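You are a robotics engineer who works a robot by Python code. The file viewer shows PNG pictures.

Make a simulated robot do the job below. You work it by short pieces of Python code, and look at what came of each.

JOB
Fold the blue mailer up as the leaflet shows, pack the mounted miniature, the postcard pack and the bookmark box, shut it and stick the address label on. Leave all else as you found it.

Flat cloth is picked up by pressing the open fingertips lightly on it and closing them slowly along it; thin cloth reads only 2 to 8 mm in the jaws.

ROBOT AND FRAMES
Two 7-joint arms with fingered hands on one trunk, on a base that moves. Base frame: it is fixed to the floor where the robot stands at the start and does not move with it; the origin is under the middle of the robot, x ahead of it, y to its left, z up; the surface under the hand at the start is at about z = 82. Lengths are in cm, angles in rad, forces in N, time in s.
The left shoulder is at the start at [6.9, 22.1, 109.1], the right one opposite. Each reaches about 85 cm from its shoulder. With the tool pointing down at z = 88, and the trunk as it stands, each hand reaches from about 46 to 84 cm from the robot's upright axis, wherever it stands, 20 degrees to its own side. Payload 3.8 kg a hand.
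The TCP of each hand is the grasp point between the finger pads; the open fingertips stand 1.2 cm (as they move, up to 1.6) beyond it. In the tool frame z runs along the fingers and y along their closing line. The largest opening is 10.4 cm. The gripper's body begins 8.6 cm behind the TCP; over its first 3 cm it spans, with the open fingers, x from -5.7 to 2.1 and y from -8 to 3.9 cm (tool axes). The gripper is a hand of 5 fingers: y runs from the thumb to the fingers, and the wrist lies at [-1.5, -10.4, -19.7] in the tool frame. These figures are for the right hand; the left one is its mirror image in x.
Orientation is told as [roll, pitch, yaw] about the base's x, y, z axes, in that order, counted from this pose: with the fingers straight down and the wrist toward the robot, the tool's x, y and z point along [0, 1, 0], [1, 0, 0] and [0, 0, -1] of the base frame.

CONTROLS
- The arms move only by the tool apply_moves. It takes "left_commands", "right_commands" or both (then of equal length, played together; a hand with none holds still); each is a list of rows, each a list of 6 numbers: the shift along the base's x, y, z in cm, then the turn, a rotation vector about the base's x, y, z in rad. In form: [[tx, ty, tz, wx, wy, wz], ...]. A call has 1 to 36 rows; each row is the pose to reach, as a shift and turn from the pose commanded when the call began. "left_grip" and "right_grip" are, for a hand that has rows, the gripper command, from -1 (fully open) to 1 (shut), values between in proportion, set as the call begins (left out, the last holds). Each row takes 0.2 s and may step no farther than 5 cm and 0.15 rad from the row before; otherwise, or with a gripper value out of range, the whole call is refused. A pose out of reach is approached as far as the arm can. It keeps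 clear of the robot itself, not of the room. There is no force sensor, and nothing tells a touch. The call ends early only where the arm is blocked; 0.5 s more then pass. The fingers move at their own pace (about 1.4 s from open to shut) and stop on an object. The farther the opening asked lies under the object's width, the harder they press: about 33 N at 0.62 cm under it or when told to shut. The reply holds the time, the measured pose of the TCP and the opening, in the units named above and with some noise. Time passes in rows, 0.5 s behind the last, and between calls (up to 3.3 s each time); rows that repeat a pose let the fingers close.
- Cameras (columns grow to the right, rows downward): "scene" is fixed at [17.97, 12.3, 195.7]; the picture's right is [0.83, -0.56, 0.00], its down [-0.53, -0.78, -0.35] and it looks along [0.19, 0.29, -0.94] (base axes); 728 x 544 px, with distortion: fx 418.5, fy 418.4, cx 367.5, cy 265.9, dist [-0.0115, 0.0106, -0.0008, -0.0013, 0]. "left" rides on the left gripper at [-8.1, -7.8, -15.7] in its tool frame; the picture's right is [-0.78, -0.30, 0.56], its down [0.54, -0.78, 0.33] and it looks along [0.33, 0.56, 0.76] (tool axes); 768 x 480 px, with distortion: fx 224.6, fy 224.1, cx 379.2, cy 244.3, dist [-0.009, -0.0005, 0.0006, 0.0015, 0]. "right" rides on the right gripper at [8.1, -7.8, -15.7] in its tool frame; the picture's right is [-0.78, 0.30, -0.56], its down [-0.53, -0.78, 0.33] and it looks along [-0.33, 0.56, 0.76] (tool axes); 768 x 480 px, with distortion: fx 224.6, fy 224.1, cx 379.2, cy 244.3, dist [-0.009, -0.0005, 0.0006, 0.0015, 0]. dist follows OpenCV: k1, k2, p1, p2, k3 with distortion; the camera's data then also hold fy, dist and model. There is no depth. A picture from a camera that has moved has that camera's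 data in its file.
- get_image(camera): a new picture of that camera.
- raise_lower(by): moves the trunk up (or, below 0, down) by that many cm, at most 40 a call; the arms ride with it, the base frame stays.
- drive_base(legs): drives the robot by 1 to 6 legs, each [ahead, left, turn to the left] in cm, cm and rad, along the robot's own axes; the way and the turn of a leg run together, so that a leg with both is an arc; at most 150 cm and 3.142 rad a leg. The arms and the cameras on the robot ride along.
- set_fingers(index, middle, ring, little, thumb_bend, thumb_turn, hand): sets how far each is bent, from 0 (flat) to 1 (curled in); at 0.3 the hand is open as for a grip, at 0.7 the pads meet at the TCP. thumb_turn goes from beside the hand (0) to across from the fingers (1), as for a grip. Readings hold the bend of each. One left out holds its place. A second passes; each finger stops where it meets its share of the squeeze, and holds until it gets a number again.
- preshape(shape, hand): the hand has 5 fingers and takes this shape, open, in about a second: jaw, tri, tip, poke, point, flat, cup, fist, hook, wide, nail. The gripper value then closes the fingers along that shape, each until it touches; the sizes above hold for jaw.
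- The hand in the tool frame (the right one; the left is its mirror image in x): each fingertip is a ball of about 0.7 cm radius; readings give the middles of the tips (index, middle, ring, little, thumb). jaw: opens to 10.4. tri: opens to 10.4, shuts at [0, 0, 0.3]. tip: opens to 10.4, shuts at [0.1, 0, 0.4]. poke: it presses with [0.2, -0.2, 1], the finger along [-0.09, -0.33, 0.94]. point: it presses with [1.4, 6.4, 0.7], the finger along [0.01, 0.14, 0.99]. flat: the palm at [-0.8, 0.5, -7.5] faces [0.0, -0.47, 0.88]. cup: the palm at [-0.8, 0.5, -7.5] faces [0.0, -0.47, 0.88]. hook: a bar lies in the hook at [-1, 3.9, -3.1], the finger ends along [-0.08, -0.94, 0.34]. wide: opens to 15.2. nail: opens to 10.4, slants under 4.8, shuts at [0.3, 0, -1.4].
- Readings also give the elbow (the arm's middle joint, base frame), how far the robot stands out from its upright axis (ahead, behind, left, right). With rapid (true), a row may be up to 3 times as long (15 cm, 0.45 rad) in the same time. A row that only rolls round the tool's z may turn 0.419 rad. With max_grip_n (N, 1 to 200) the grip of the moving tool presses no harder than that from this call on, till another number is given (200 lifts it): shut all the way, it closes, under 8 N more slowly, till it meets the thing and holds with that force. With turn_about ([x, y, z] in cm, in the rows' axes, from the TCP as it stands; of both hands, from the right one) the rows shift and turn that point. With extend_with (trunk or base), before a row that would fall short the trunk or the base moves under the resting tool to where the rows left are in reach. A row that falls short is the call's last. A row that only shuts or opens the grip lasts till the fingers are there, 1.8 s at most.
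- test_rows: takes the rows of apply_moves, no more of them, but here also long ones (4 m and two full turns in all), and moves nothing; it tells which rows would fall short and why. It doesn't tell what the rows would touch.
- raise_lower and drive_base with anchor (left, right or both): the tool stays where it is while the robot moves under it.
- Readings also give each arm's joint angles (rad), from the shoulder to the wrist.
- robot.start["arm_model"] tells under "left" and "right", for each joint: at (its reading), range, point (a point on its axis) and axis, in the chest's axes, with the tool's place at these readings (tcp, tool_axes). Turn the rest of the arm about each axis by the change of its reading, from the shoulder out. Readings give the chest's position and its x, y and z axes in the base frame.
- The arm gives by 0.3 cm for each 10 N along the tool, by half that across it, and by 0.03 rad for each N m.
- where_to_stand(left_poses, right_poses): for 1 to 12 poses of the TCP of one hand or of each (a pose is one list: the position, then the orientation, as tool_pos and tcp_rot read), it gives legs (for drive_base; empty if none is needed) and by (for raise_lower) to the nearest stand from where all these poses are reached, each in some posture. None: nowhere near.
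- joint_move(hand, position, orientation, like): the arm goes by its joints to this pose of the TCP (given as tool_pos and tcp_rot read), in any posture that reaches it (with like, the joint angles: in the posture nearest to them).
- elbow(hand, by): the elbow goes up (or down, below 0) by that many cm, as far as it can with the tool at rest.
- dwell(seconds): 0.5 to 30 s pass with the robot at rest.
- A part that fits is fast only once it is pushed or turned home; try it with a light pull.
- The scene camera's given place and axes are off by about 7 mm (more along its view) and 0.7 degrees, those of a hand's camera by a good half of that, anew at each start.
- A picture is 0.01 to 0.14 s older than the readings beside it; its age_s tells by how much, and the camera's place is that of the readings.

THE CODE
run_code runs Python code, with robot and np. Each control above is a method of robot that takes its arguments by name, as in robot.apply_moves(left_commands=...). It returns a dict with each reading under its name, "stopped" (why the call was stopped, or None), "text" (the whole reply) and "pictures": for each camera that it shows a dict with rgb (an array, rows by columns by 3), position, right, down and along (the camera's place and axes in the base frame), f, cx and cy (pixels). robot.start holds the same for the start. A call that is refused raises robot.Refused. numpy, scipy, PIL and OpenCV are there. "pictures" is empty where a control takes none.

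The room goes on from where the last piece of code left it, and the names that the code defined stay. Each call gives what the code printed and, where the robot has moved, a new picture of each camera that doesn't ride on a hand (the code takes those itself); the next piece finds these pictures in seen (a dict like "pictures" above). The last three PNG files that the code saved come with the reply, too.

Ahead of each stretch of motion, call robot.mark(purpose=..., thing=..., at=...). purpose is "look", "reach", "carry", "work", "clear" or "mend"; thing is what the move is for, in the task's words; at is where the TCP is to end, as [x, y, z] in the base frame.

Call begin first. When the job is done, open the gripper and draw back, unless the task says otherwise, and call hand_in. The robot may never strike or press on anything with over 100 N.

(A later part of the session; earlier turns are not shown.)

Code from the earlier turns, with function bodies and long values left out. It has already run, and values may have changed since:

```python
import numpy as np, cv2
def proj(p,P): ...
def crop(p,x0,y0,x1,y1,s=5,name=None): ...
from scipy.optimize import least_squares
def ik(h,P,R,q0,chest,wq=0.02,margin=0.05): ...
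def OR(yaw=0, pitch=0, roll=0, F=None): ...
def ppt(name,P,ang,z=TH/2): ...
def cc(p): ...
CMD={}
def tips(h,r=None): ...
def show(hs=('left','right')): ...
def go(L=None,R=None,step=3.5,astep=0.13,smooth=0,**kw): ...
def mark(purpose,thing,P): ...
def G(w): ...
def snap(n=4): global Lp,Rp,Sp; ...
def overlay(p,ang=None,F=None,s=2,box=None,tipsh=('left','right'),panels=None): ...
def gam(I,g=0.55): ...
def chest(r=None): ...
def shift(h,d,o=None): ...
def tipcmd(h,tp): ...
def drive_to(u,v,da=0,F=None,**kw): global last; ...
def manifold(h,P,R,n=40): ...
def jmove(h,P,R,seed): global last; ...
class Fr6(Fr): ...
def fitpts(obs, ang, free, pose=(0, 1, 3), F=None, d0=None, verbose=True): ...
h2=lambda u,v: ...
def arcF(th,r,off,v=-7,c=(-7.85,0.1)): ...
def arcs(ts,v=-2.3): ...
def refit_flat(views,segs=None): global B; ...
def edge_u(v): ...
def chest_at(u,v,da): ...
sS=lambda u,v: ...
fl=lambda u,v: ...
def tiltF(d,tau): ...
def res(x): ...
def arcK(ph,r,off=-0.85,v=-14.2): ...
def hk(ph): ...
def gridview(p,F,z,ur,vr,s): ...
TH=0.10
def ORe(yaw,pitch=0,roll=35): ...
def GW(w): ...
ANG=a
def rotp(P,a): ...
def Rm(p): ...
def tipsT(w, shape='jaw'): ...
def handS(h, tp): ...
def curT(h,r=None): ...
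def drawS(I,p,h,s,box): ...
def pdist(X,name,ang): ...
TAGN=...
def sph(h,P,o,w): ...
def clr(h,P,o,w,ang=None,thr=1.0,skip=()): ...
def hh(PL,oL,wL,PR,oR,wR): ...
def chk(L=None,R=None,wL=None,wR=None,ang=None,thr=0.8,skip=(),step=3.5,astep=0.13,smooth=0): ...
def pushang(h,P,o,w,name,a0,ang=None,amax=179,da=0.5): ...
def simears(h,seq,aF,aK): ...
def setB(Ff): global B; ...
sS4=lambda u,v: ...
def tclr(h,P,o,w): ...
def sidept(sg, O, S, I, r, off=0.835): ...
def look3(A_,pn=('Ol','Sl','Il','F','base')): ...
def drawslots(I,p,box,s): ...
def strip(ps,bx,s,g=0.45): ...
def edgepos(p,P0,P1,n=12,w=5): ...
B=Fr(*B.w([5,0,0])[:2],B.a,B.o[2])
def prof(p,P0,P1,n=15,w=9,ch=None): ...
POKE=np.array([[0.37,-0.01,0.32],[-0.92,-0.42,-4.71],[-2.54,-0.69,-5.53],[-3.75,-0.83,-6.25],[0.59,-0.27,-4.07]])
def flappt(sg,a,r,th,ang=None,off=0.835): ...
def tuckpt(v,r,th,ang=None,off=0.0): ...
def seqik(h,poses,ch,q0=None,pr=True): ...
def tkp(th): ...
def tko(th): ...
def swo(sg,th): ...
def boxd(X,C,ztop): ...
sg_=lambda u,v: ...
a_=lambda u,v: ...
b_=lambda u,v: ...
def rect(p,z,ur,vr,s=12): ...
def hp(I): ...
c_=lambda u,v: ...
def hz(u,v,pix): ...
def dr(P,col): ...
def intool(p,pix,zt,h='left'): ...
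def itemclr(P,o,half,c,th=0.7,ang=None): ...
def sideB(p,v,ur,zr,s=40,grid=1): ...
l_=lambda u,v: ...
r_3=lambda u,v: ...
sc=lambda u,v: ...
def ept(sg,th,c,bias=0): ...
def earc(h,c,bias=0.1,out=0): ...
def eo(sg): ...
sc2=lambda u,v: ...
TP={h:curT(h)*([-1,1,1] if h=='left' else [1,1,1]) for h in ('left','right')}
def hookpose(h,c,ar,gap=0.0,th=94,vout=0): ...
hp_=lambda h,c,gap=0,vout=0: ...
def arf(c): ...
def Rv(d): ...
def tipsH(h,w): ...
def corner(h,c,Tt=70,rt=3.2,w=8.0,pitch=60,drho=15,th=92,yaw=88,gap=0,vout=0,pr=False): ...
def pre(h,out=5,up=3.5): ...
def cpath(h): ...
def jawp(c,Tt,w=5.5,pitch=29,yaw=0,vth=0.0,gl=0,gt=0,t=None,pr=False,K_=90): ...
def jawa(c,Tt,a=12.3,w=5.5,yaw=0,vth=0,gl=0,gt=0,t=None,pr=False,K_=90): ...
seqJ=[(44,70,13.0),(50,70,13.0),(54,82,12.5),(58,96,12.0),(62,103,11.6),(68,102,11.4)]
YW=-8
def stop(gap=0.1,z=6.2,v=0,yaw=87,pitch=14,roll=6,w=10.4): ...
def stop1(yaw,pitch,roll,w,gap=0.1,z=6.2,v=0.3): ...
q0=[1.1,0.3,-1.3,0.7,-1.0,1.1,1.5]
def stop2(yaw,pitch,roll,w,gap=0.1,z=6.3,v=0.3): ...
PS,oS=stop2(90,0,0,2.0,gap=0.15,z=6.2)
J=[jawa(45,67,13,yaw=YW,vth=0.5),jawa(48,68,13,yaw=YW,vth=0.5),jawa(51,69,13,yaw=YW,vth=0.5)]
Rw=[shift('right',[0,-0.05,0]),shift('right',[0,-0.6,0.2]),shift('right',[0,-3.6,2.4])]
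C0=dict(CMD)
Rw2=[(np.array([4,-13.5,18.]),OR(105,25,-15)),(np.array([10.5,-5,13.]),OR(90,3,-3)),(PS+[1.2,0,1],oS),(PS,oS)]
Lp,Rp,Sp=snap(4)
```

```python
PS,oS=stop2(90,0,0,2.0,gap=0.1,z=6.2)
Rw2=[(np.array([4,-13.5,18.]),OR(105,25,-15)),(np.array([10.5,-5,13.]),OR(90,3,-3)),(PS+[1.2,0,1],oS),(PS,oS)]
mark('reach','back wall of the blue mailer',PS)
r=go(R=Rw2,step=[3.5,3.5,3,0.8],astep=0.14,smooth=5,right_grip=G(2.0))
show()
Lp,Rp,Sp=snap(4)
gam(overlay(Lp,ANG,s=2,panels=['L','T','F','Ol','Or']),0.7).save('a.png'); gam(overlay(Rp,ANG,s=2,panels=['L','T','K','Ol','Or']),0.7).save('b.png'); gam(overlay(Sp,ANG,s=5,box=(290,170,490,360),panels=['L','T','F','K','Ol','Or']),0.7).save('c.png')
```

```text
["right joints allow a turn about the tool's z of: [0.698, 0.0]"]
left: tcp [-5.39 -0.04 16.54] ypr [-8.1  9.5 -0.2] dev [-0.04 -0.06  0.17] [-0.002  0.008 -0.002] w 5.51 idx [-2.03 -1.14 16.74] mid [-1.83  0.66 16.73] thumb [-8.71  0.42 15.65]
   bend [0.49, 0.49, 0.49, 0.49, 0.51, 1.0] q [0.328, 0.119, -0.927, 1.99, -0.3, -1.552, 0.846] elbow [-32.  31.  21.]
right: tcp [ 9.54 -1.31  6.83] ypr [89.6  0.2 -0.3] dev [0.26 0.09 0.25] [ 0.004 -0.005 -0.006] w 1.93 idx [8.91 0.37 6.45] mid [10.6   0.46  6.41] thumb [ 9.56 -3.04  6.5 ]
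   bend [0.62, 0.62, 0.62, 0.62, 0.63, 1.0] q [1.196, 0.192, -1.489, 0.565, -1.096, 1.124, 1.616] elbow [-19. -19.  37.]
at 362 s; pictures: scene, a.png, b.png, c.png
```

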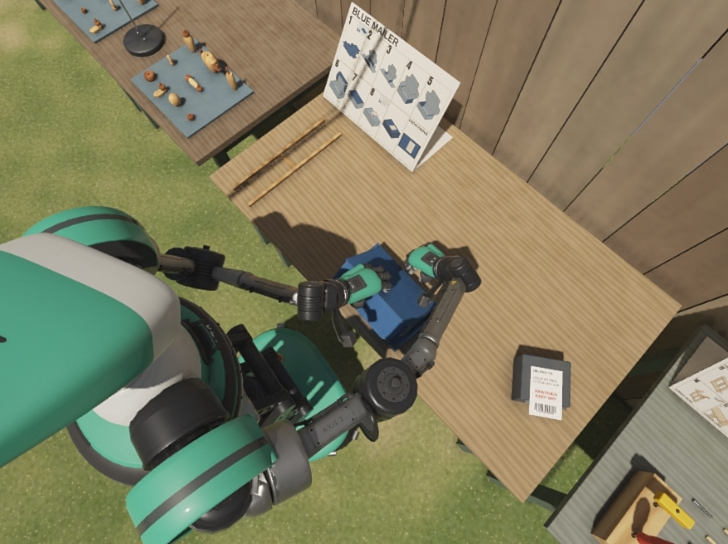

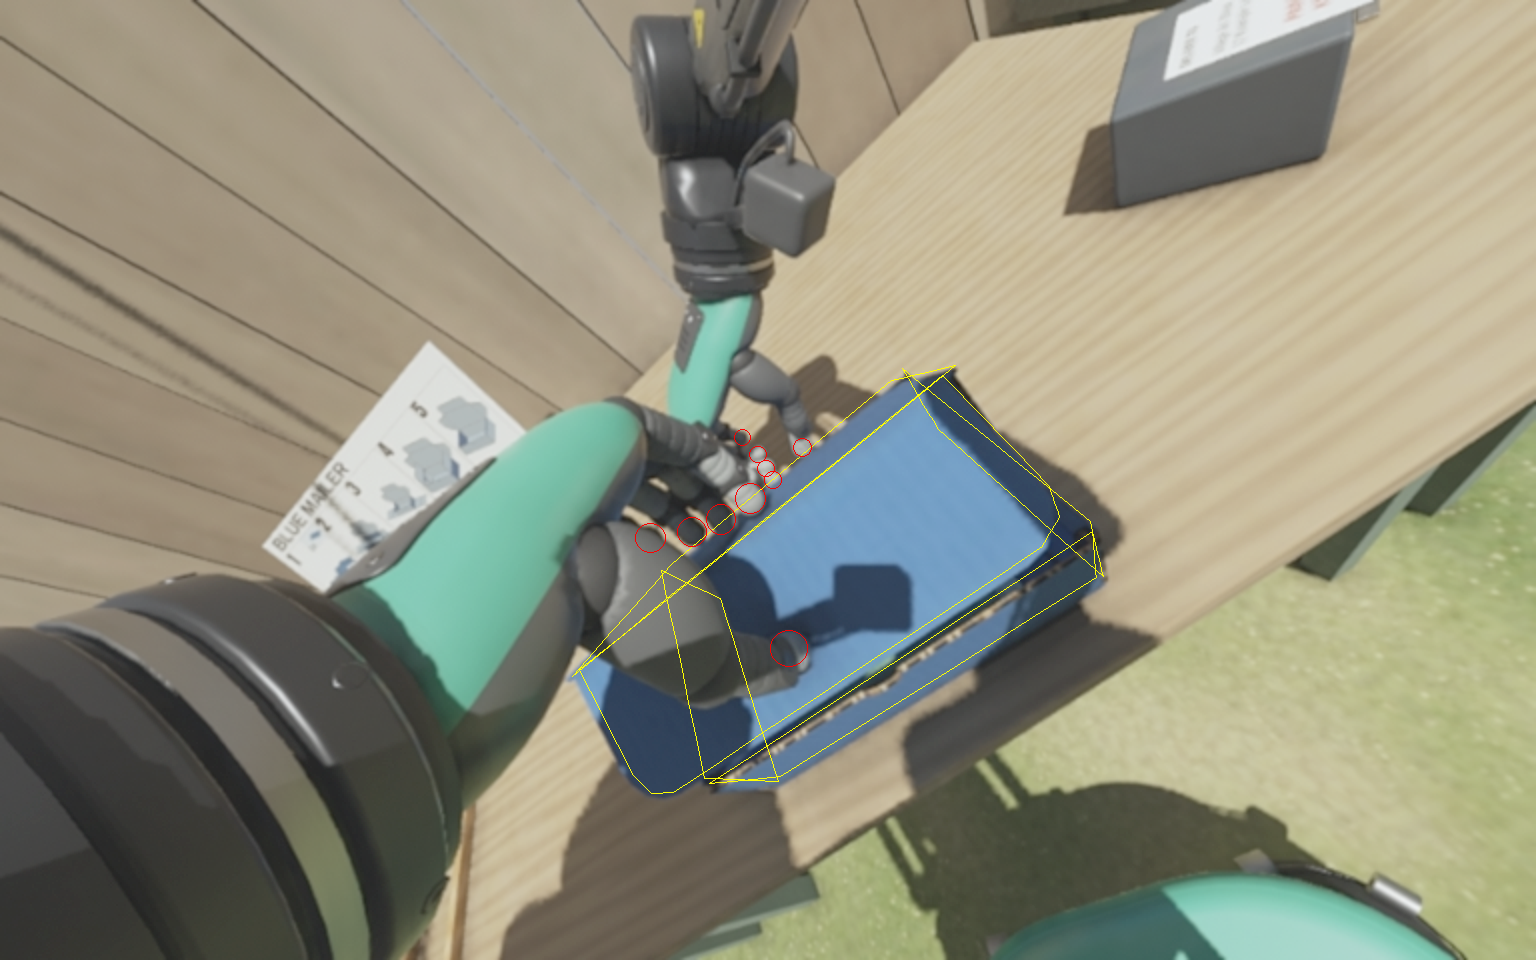

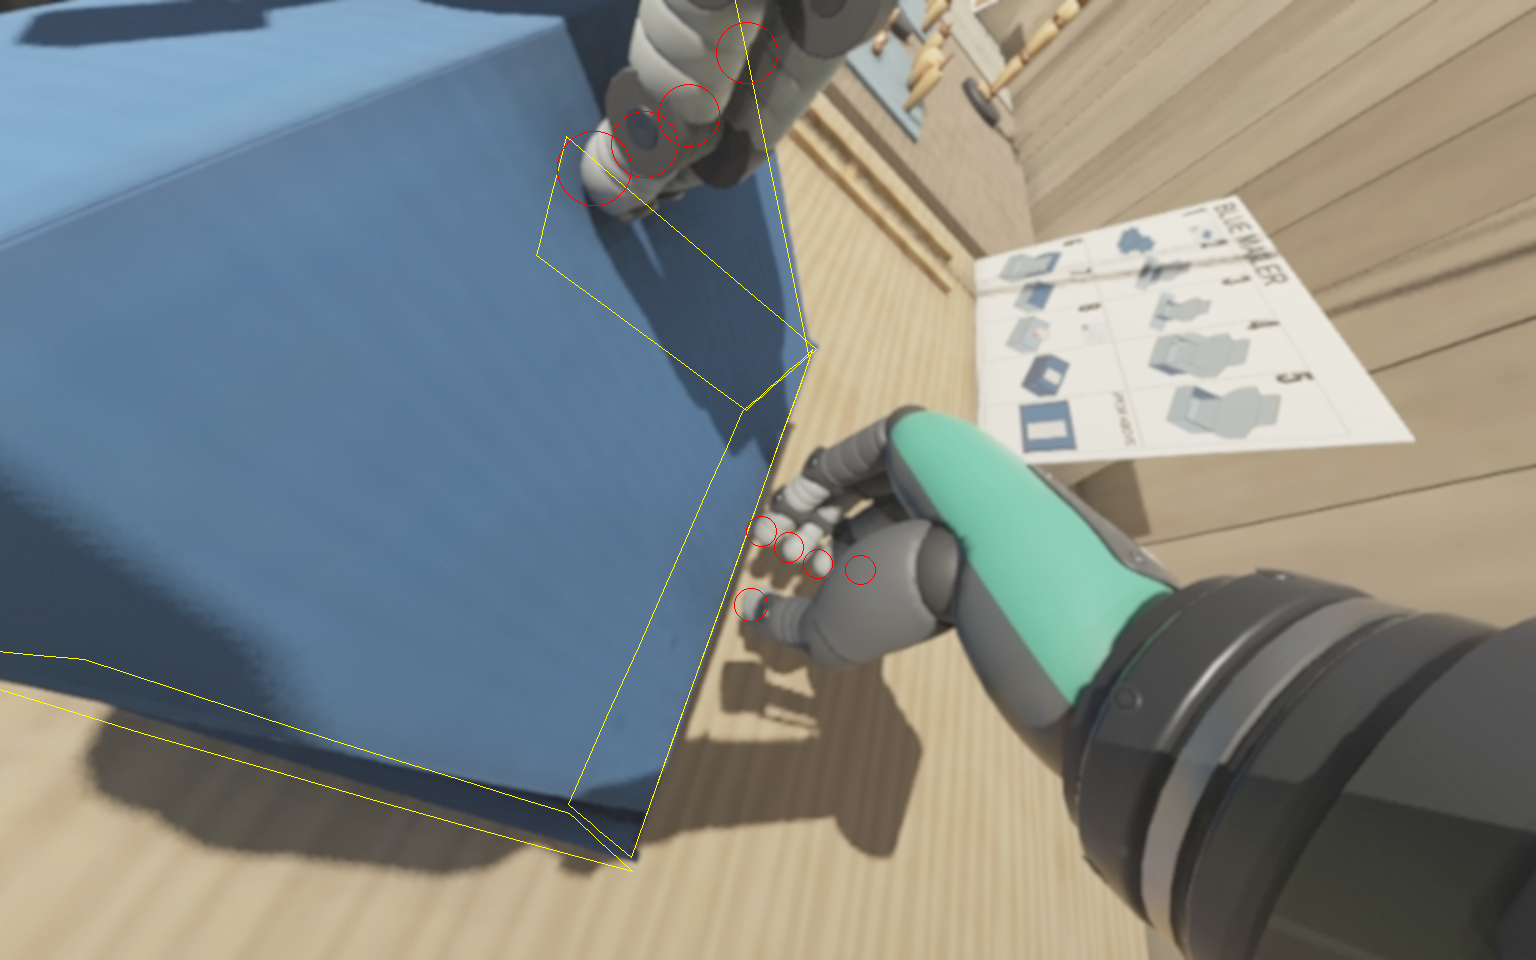

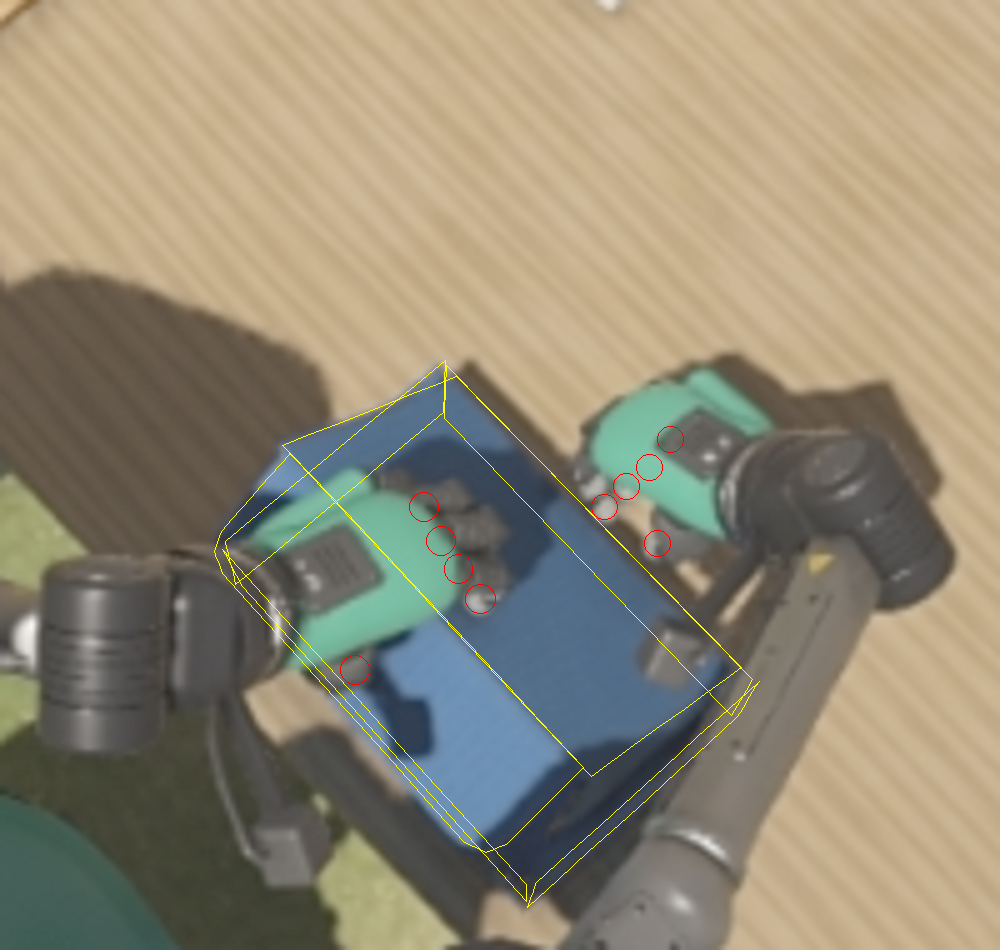

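```python
J=[jawa(54,80,12.4,yaw=YW,vth=0.3,pr=True),jawa(57,92,11.7,yaw=YW,vth=0.3,pr=True),jawa(59,100,11.1,yaw=YW,vth=0.3,pr=True)]
Rs=[shift('right',[-0.3,0,0]),shift('right',[-0.45,0,0]),shift('right',[-0.55,0,0])]
mark('work','tuck flap of the lid',J[-1][0])
r=go(L=J,R=Rs,step=0.7,astep=0.06)
show()
A1=dict(ANG,L=59,T=100)
Lp,Rp,Sp=snap(4)
gam(overlay(Lp,A1,s=2,panels=['L','T','F','Ol','Or']),0.7).save('a.png'); gam(overlay(Rp,A1,s=2,panels=['L','T','K','Ol','Or']),0.7).save('b.png'); gam(overlay(Sp,A1,s=5,box=(290,170,490,360),panels=['L','T','F','K','Ol','Or']),0.7).save('c.png')
```

```text
pitch 16.0 c 54 T 80 P [-5.3 -0.2 15.1] finger 0 a [12.6 12.4 12.5] gap [0.   0.11 0.57] thumb r 4.75 thumb [-8.6  0.3 13.9] tip [-9.64  0.   11.92]
pitch 22.0 c 57 T 92 P [-5.  -0.1 13.9] finger 0 a [11.9 11.7 11.8] gap [0.   0.1  0.54] thumb r 4.73 thumb [-8.2  0.3 12.3] tip [-8.71  0.   10.11]
pitch 24.7 c 59 T 100 P [-4.7 -0.1 13.1] finger 0 a [11.3 11.1 11.2] gap [0.   0.09 0.52] thumb r 4.74 thumb [-7.8  0.3 11.4] tip [-7.92  0.    9.11]
["left joints allow a turn about the tool's z of: [4.887, -0.873]", "right joints allow a turn about the tool's z of: [0.698, 0.0]"]
left: tcp [-4.74 -0.26 13.26] ypr [-8.1 24.3 -0.2] dev [-0.03 -0.13  0.18] [-0.002  0.007 -0.003] w 5.61 idx [-1.55 -1.34 14.35] mid [-1.34  0.46 14.32] thumb [-7.87  0.15 11.44]
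   bend [0.49, 0.49, 0.49, 0.49, 0.48, 1.0] q [0.255, 0.23, -1.059, 1.944, -0.599, -1.302, 1.08] elbow [-34.  34.  21.]
right: tcp [ 8.92 -1.46  6.94] ypr [89.5  0.3 -0.2] dev [ 0.18 -0.06  0.36] [ 0.006 -0.003 -0.009] w 1.93 idx [8.38 0.25 6.57] mid [9.98 0.32 6.52] thumb [ 8.93 -3.18  6.61]
   bend [0.63, 0.62, 0.62, 0.62, 0.63, 1.0] q [1.19, 0.23, -1.496, 0.637, -1.103, 1.103, 1.648] elbow [-20. -20.  37.]
at 364 s; pictures: scene, a.png, b.png, c.png
```

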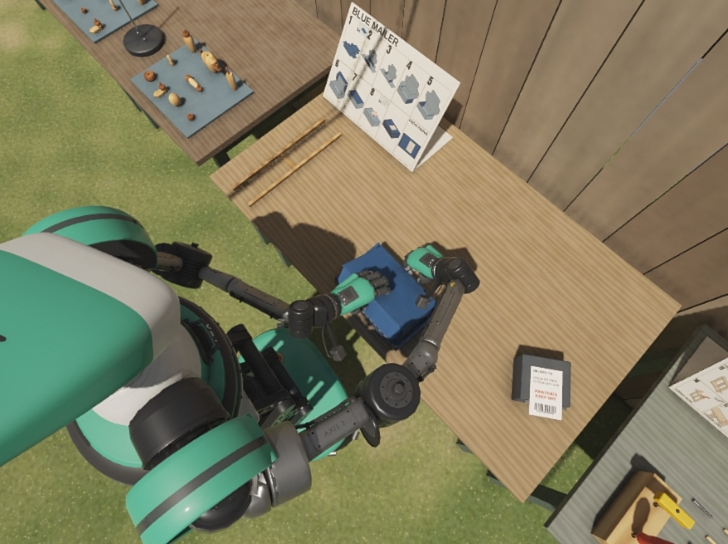

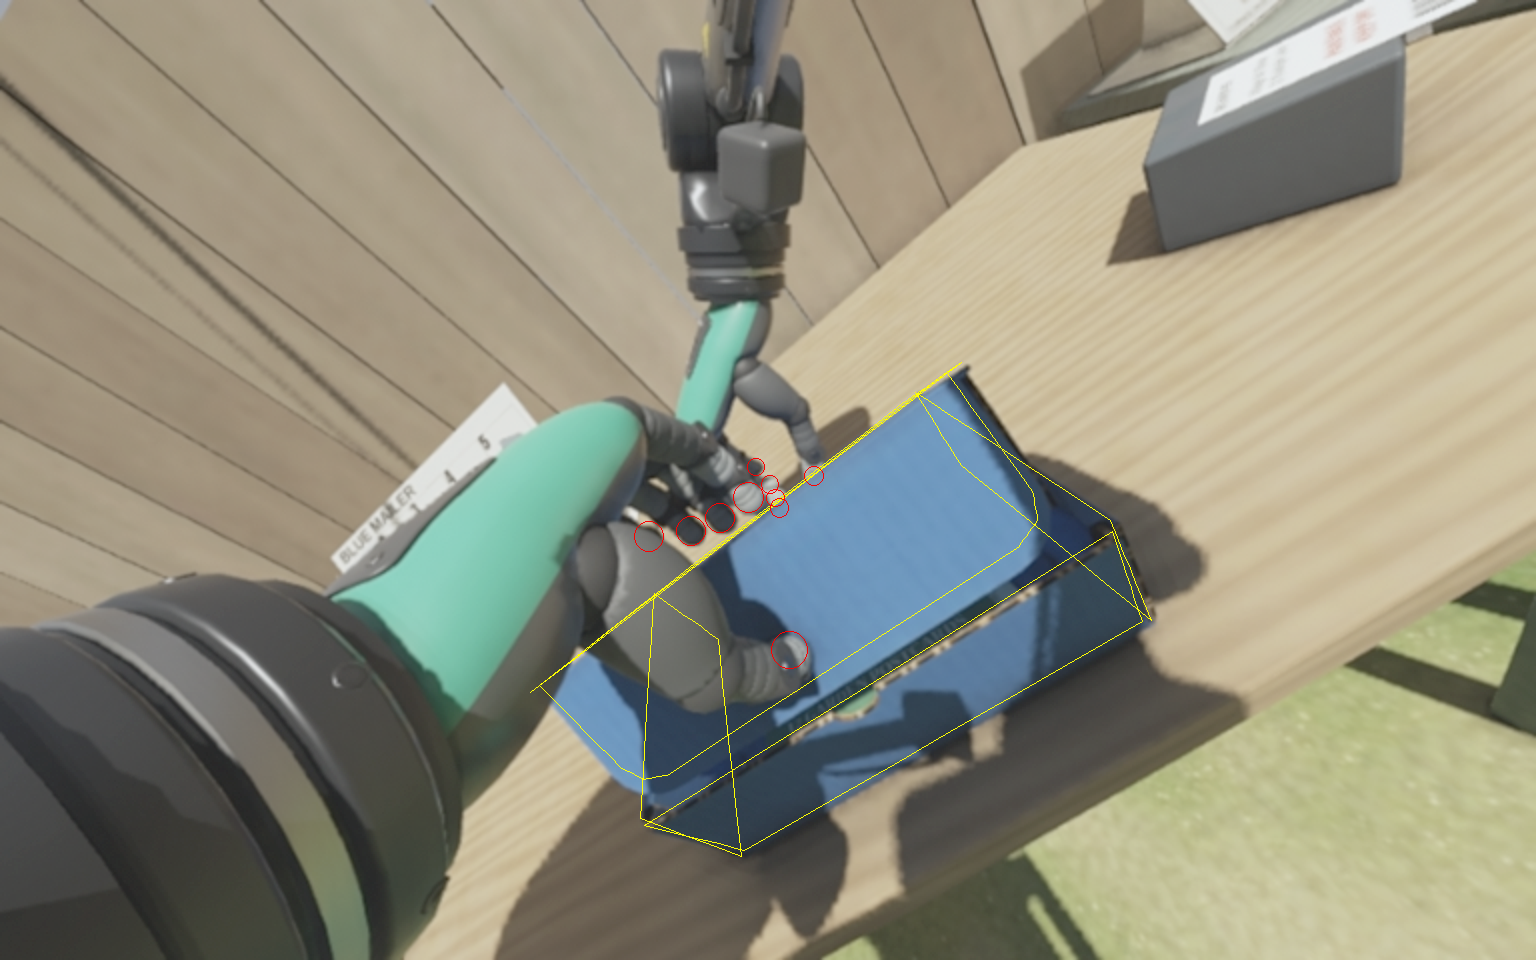

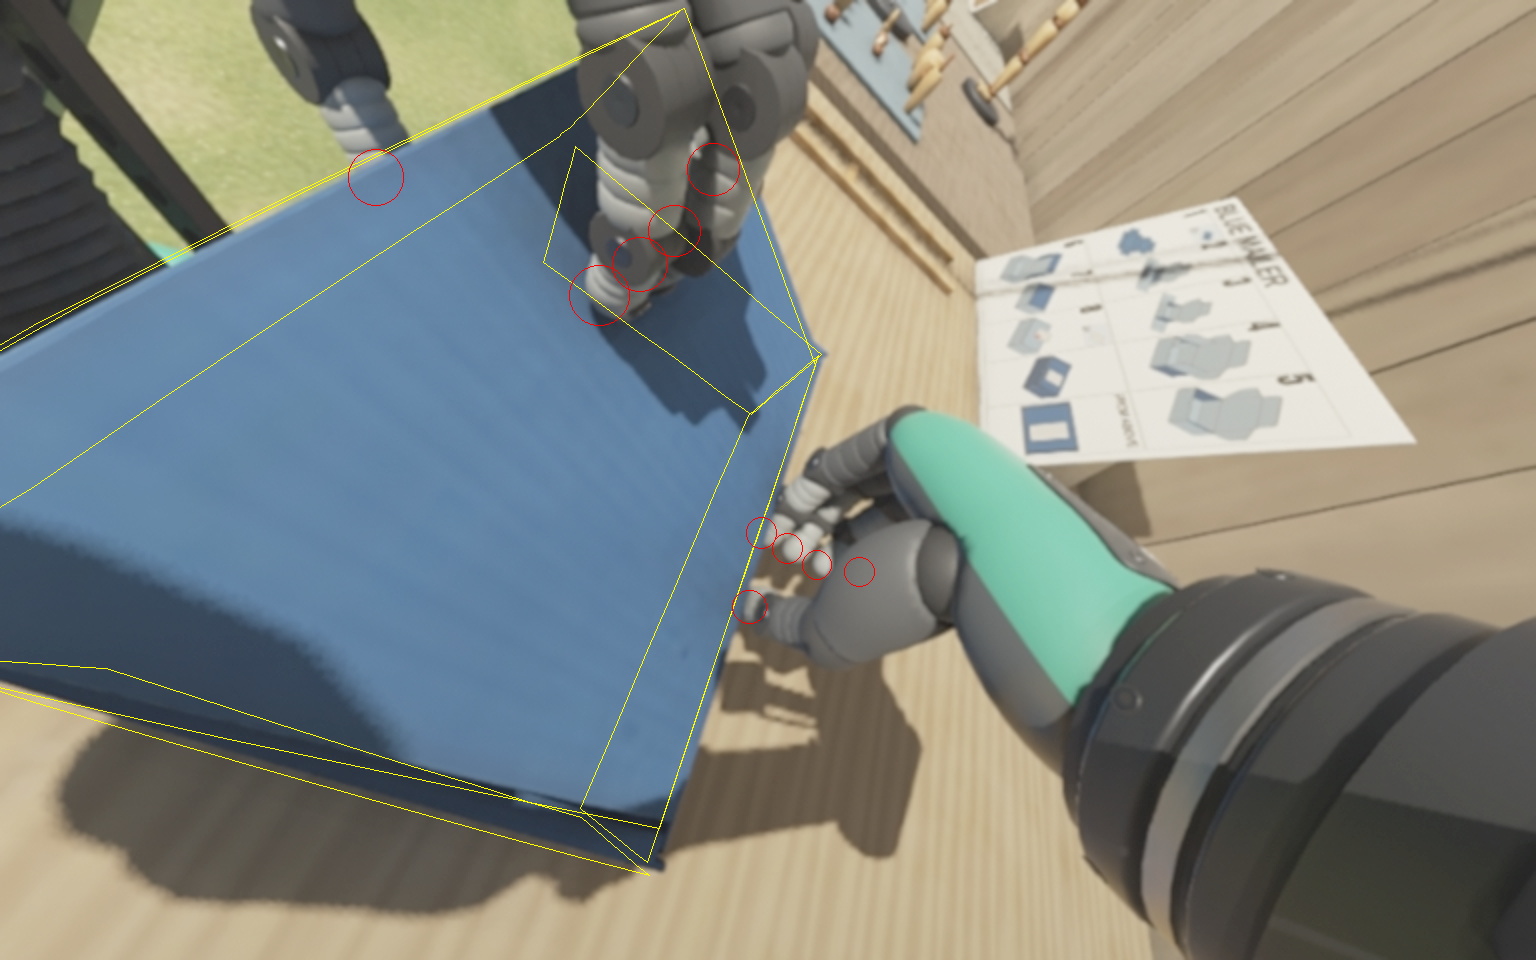

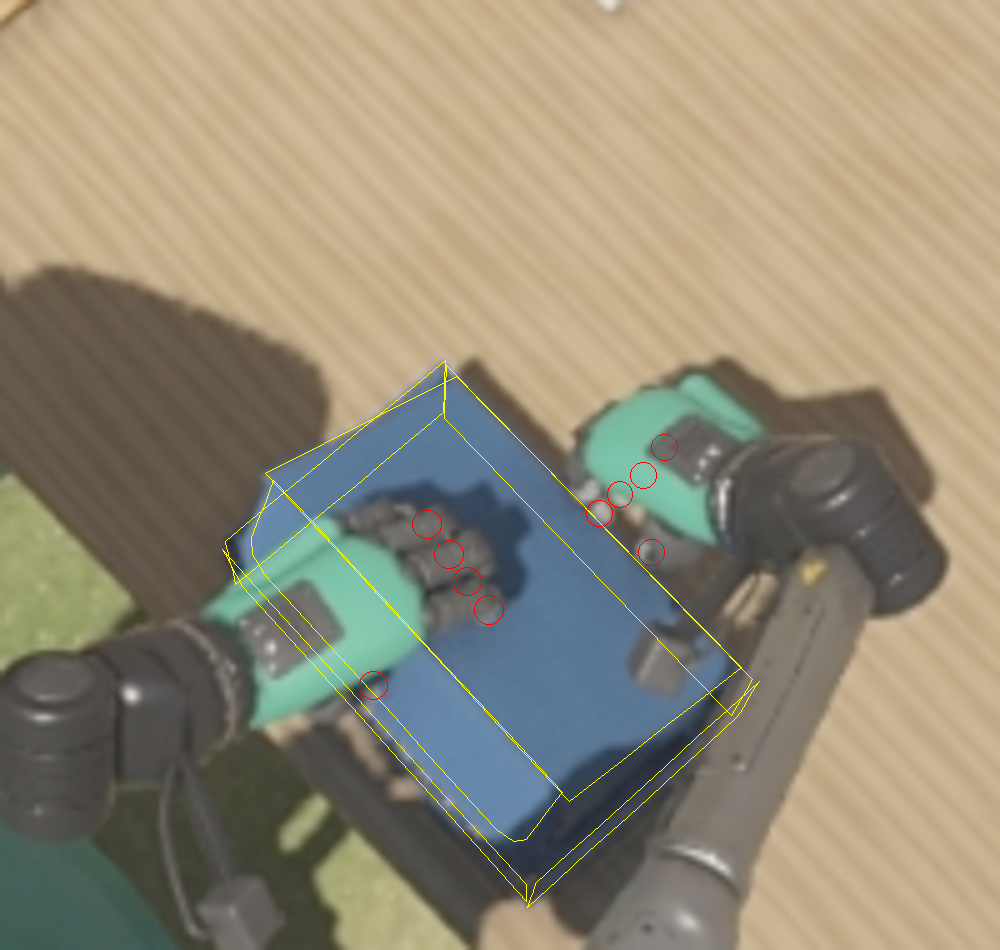

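```python
Lp,Rp,Sp=snap(8)
gam(crop(Lp,430,165,600,335,7),0.6).save('a.png'); gam(crop(Lp,260,290,460,440,7),0.6).save('b.png'); gam(crop(Sp,330,280,420,360,12),0.6).save('c.png')
```

```text
at 364 s; pictures: a.png, b.png, c.png
```

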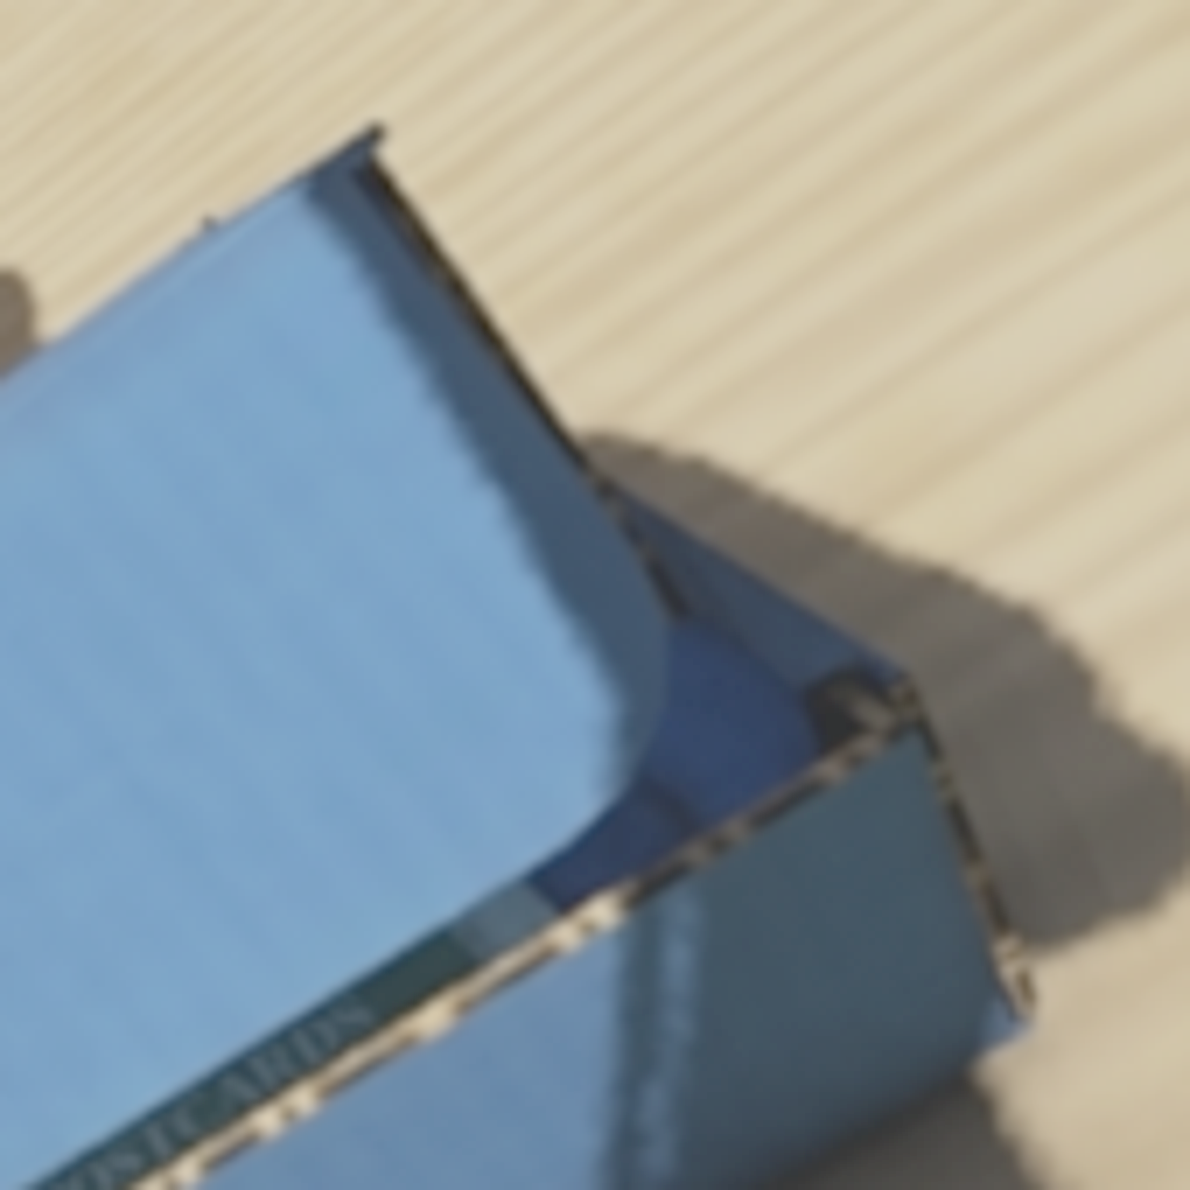

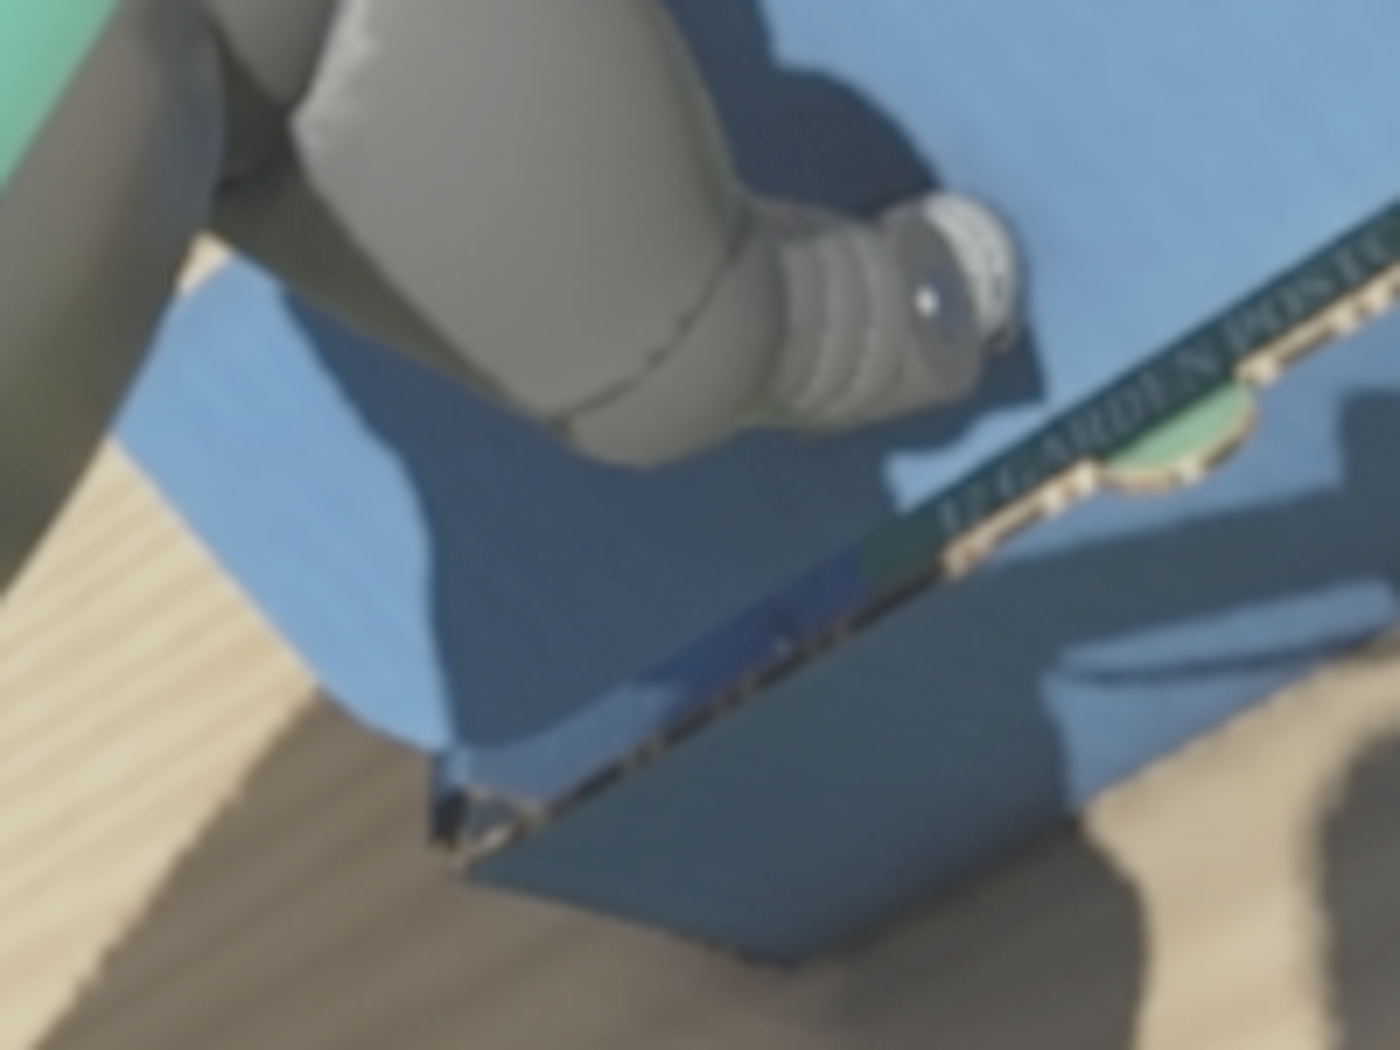

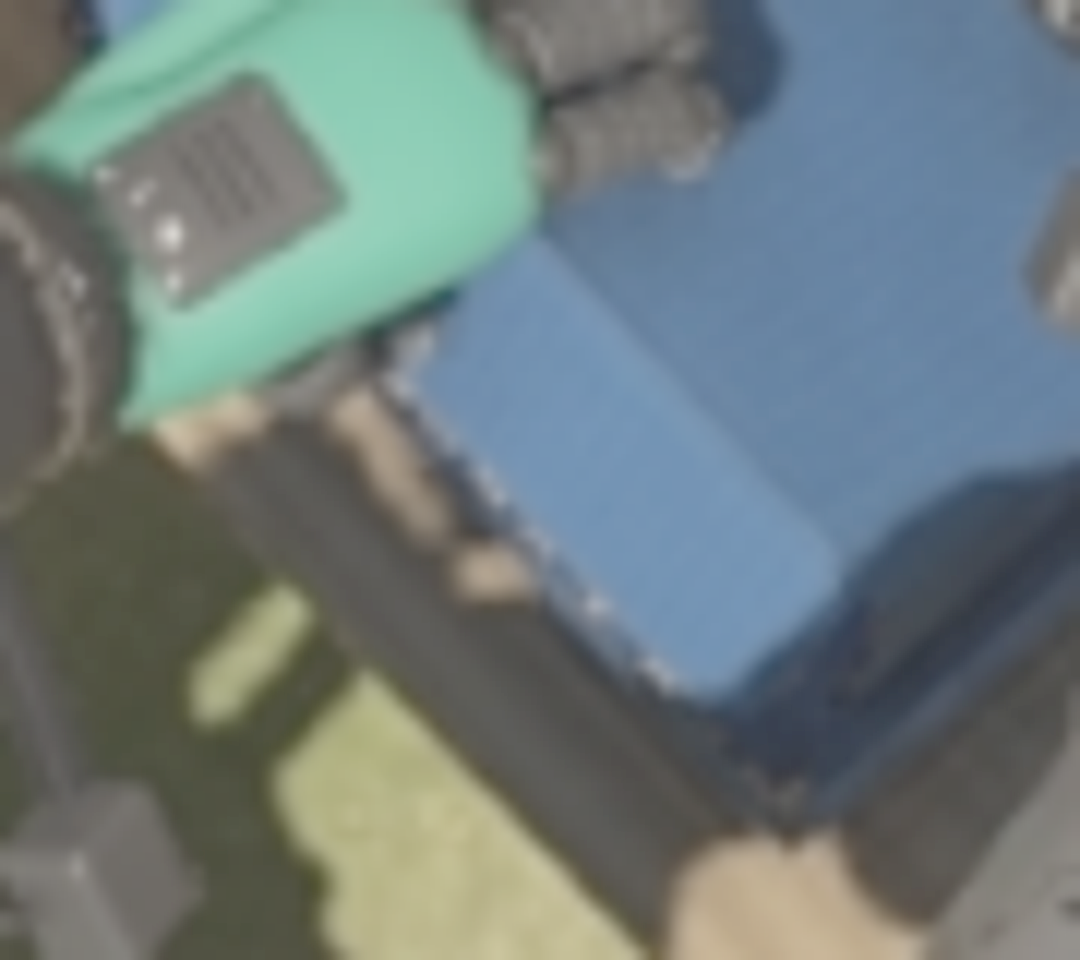

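```python
def fitln(pts,lns,ang,free,pose=(0,1,3),F=None,pri=None):
    F=F or B
    def un(x):
        d=np.zeros(6); d[list(pose)]=x[:len(pose)]; a=dict(ang); a.update(zip(free,x[len(pose):])); return d,a
    def res_(x):
        d,a=un(x); Fx=Fr6(F,d); o=[]
        for p,k,P,uv in pts: o+=list(proj(cc(p),Fx.w(ppt(k,[P],a)))[0]-np.array(uv))
        for p,k,P1,P2,uv in lns:
            Q=proj(cc(p),Fx.w(np.linspace(*ppt(k,[P1,P2],a),30))); i=min(np.linalg.norm(Q-uv,axis=1).argmin(),28); t=Q[i+1]-Q[i]; e=np.array(uv)-Q[i]
            o.append((t[0]*e[1]-t[1]*e[0])/np.linalg.norm(t))
        for k,(m,s) in (pri or {}).items(): o.append((a[k]-m)/s)
        return np.array(o)
    s=least_squares(res_,np.r_[np.zeros(len(pose)),[ang[k] for k in free]],loss='soft_l1',f_scale=1.5); d,a=un(s.x)
    print('pose',np.round(d,2),{k:round(float(a[k]),1) for k in free},'res',np.round(s.fun,1)); return Fr6(F,d),a
za=lambda u,v:(430+(u+.5)/7-.5,165+(v+.5)/7-.5); zb=lambda u,v:(260+(u+.5)/7-.5,290+(v+.5)/7-.5); zc=lambda u,v:(330+(u+.5)/12-.5,280+(v+.5)/12-.5)
pts=[(Lp,'L',(30.6,-11.05,0.1),za(378,130)),(Lp,'F',(-15.35,-11.88,0.135),za(915,715)),(Lp,'F',(-15.35,11.88,0.135),zb(455,868)),(Lp,'base',(-7.75,12.0,0),zb(785,965)),(Lp,'base',(-7.75,-12.2,0),za(1030,1030)),(Rp,'Or',(7.9,-19.78,0),h2(662,868)),(Rp,'Ol',(7.9,19.78,0),h2(827,355))]
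Tt_=[(37.5,-9,0),(37.5,9,0)]; Tc=[(30.6,-11,0.05),(30.6,11,0.05)]
lns=[(Lp,'T',*Tt_,za(530,877)),(Lp,'T',*Tt_,za(25,1189)),(Lp,'T',*Tt_,zb(1050,417)),(Lp,'T',*Tt_,zb(630,683)),(Lp,'L',*Tc,za(40,348)),(Lp,'L',*Tc,zb(200,280)),(Rp,'L',*Tc,h2(490,107)),(Rp,'L',*Tc,h2(100,305)),(Lp,'T',(30.6,10.5,0),(36,10.5,0),zb(110,440)),(Lp,'T',(30.6,10.5,0),(36,10.5,0),zb(310,680))]
F1,A2=fitln(pts,lns,A1,['L','T','F','K'],pri={'K':(89.5,1.5)})
tipu=lambda a: ppt('T',[(37.5,0,0)],a)[0]
print('tip outer',np.round(tipu(A2),2),'wall top inner',np.round(ppt('F',[(-15.35,0,TH)],A2)[0],2))
X=F1.l(tips('left')); print('thumb to T',pdist(X[4:],'T',A2)-0.7,'fingers to L',pdist(X[:3],'L',A2)-0.7, 'R idx to K',pdist(F1.l(tips('right'))[:1],'K',A2)-0.7)
for dc in (0,2,4,6): print(dc,np.round(tipu(dict(A2,L=A2['L']+dc)),2),np.round(tipu(dict(A2,L=A2['L']+dc,T=A2['T']+3)),2))
gam(overlay(Sp,A2,F1,s=12,box=(330,280,420,360),panels=['L','T','F']),0.7).save('c.png');gam(overlay(Lp,A2,F1,s=4,box=(260,160,600,440),panels=['L','T','F']),0.7).save('a.png')
```

```text
pose [-0.03 -0.02  0.    0.12  0.    0.  ] {'L': 60.8, 'T': 89.4, 'F': 83.8, 'K': 89.0} res [-1.8 -0.3 -1.7  0.1 -2.4  1.5  0.1 -1.1 -1.6 -3.  -7.3  5.9 -2.8 -0.8 -1.6 -0.2  0.1  0.4  2.6  0.8  0.4 -0.1  1.2 -1.2 -0.3]
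tip outer [-8.88  0.    9.41] wall top inner [-8.52  0.    7.61]
thumb to T [-0.641] fingers to L [0.229 0.316 0.711] R idx to K [-0.283]
0 [-8.88  0.    9.41] [-8.56  0.    9.23]
2 [-8.93  0.    8.83] [-8.61  0.    8.66]
4 [-8.96  0.    8.24] [-8.63  0.    8.08]
6 [-8.97  0.    7.65] [-8.64  0.    7.51]
at 364 s; pictures: c.png, a.png
```

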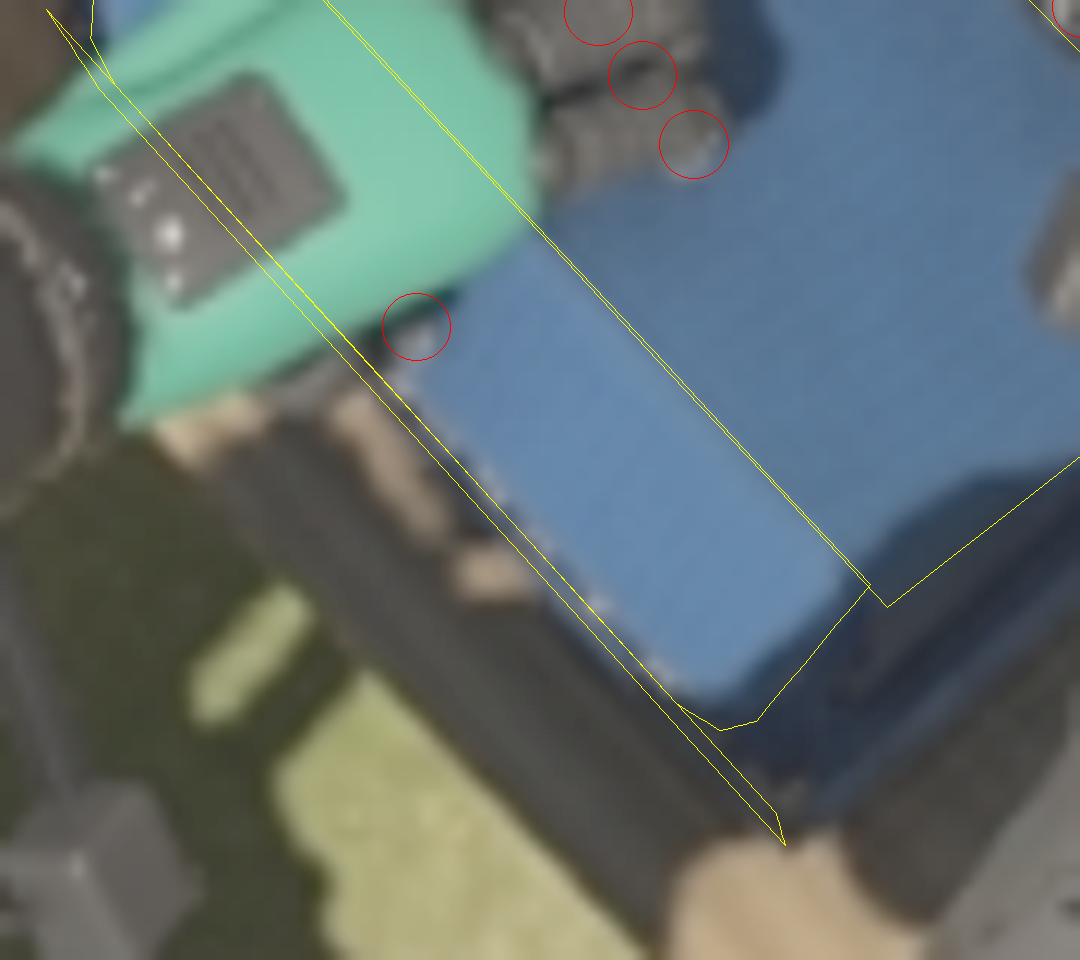

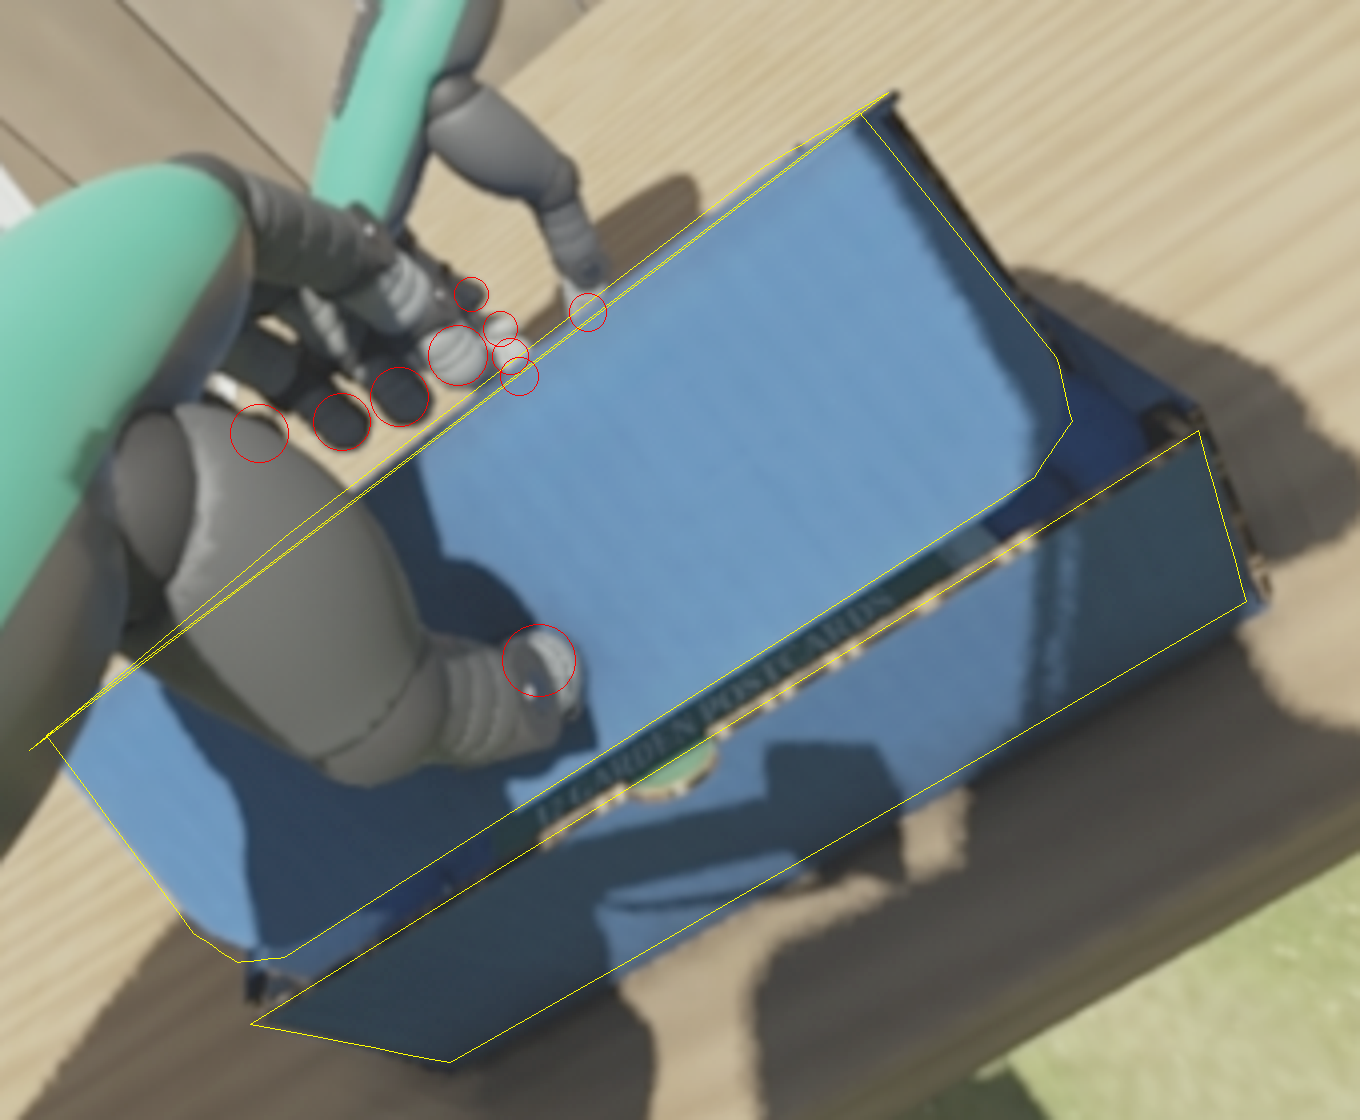

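```python
J=[jawa(60,104,10.8,yaw=YW,vth=0.3,pr=True),jawa(62,106.5,10.5,yaw=YW,vth=0.3,pr=True)]
mark('work','tuck flap of the lid',J[-1][0])
r=go(L=J,step=0.5,astep=0.06)
show()
A1=dict(ANG,L=62,T=104,F=85)
Lp,Rp,Sp=snap(8)
gam(crop(Lp,260,160,600,440,4),0.6).save('a.png'); gam(crop(Sp,330,280,420,360,12),0.6).save('c.png')
```

```text
pitch 26.2 c 60 T 104 P [-4.5 -0.1 12.7] finger 0 a [11.  10.8 10.9] gap [0.   0.09 0.51] thumb r 4.79 thumb [-7.6  0.3 10.9] tip [-7.49  0.    8.68]
pitch 27.2 c 62 T 106.5 P [-4.5 -0.1 12.2] finger 0 a [10.8 10.5 10.6] gap [0.   0.08 0.5 ] thumb r 4.75 thumb [-7.5  0.3 10.3] tip [-7.22  0.    8.07]
["left joints allow a turn about the tool's z of: [5.061, -0.873]"]
left: tcp [-4.63 -0.11 12.15] ypr [-8.3 26.7 -0.1] dev [-0.16  0.02 -0.02] [ 0.     0.009 -0.006] w 5.48 idx [-1.5  -1.19 13.37] mid [-1.28  0.61 13.35] thumb [-7.63  0.16 10.28]
   bend [0.49, 0.49, 0.49, 0.49, 0.49, 1.0] q [0.244, 0.246, -1.075, 1.916, -0.66, -1.251, 1.131] elbow [-34.  35.  21.]
right: tcp [ 8.94 -1.49  6.94] ypr [89.4  0.3 -0.2] dev [ 0.2  -0.09  0.36] [ 0.005 -0.003 -0.011] w 2.02 idx [8.33 0.23 6.58] mid [10.    0.28  6.52] thumb [ 8.92 -3.3   6.65]
   bend [0.62, 0.62, 0.62, 0.62, 0.63, 1.0] q [1.19, 0.23, -1.496, 0.635, -1.103, 1.103, 1.648] elbow [-20. -20.  37.]
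at 365 s; pictures: scene, a.png, c.png
```

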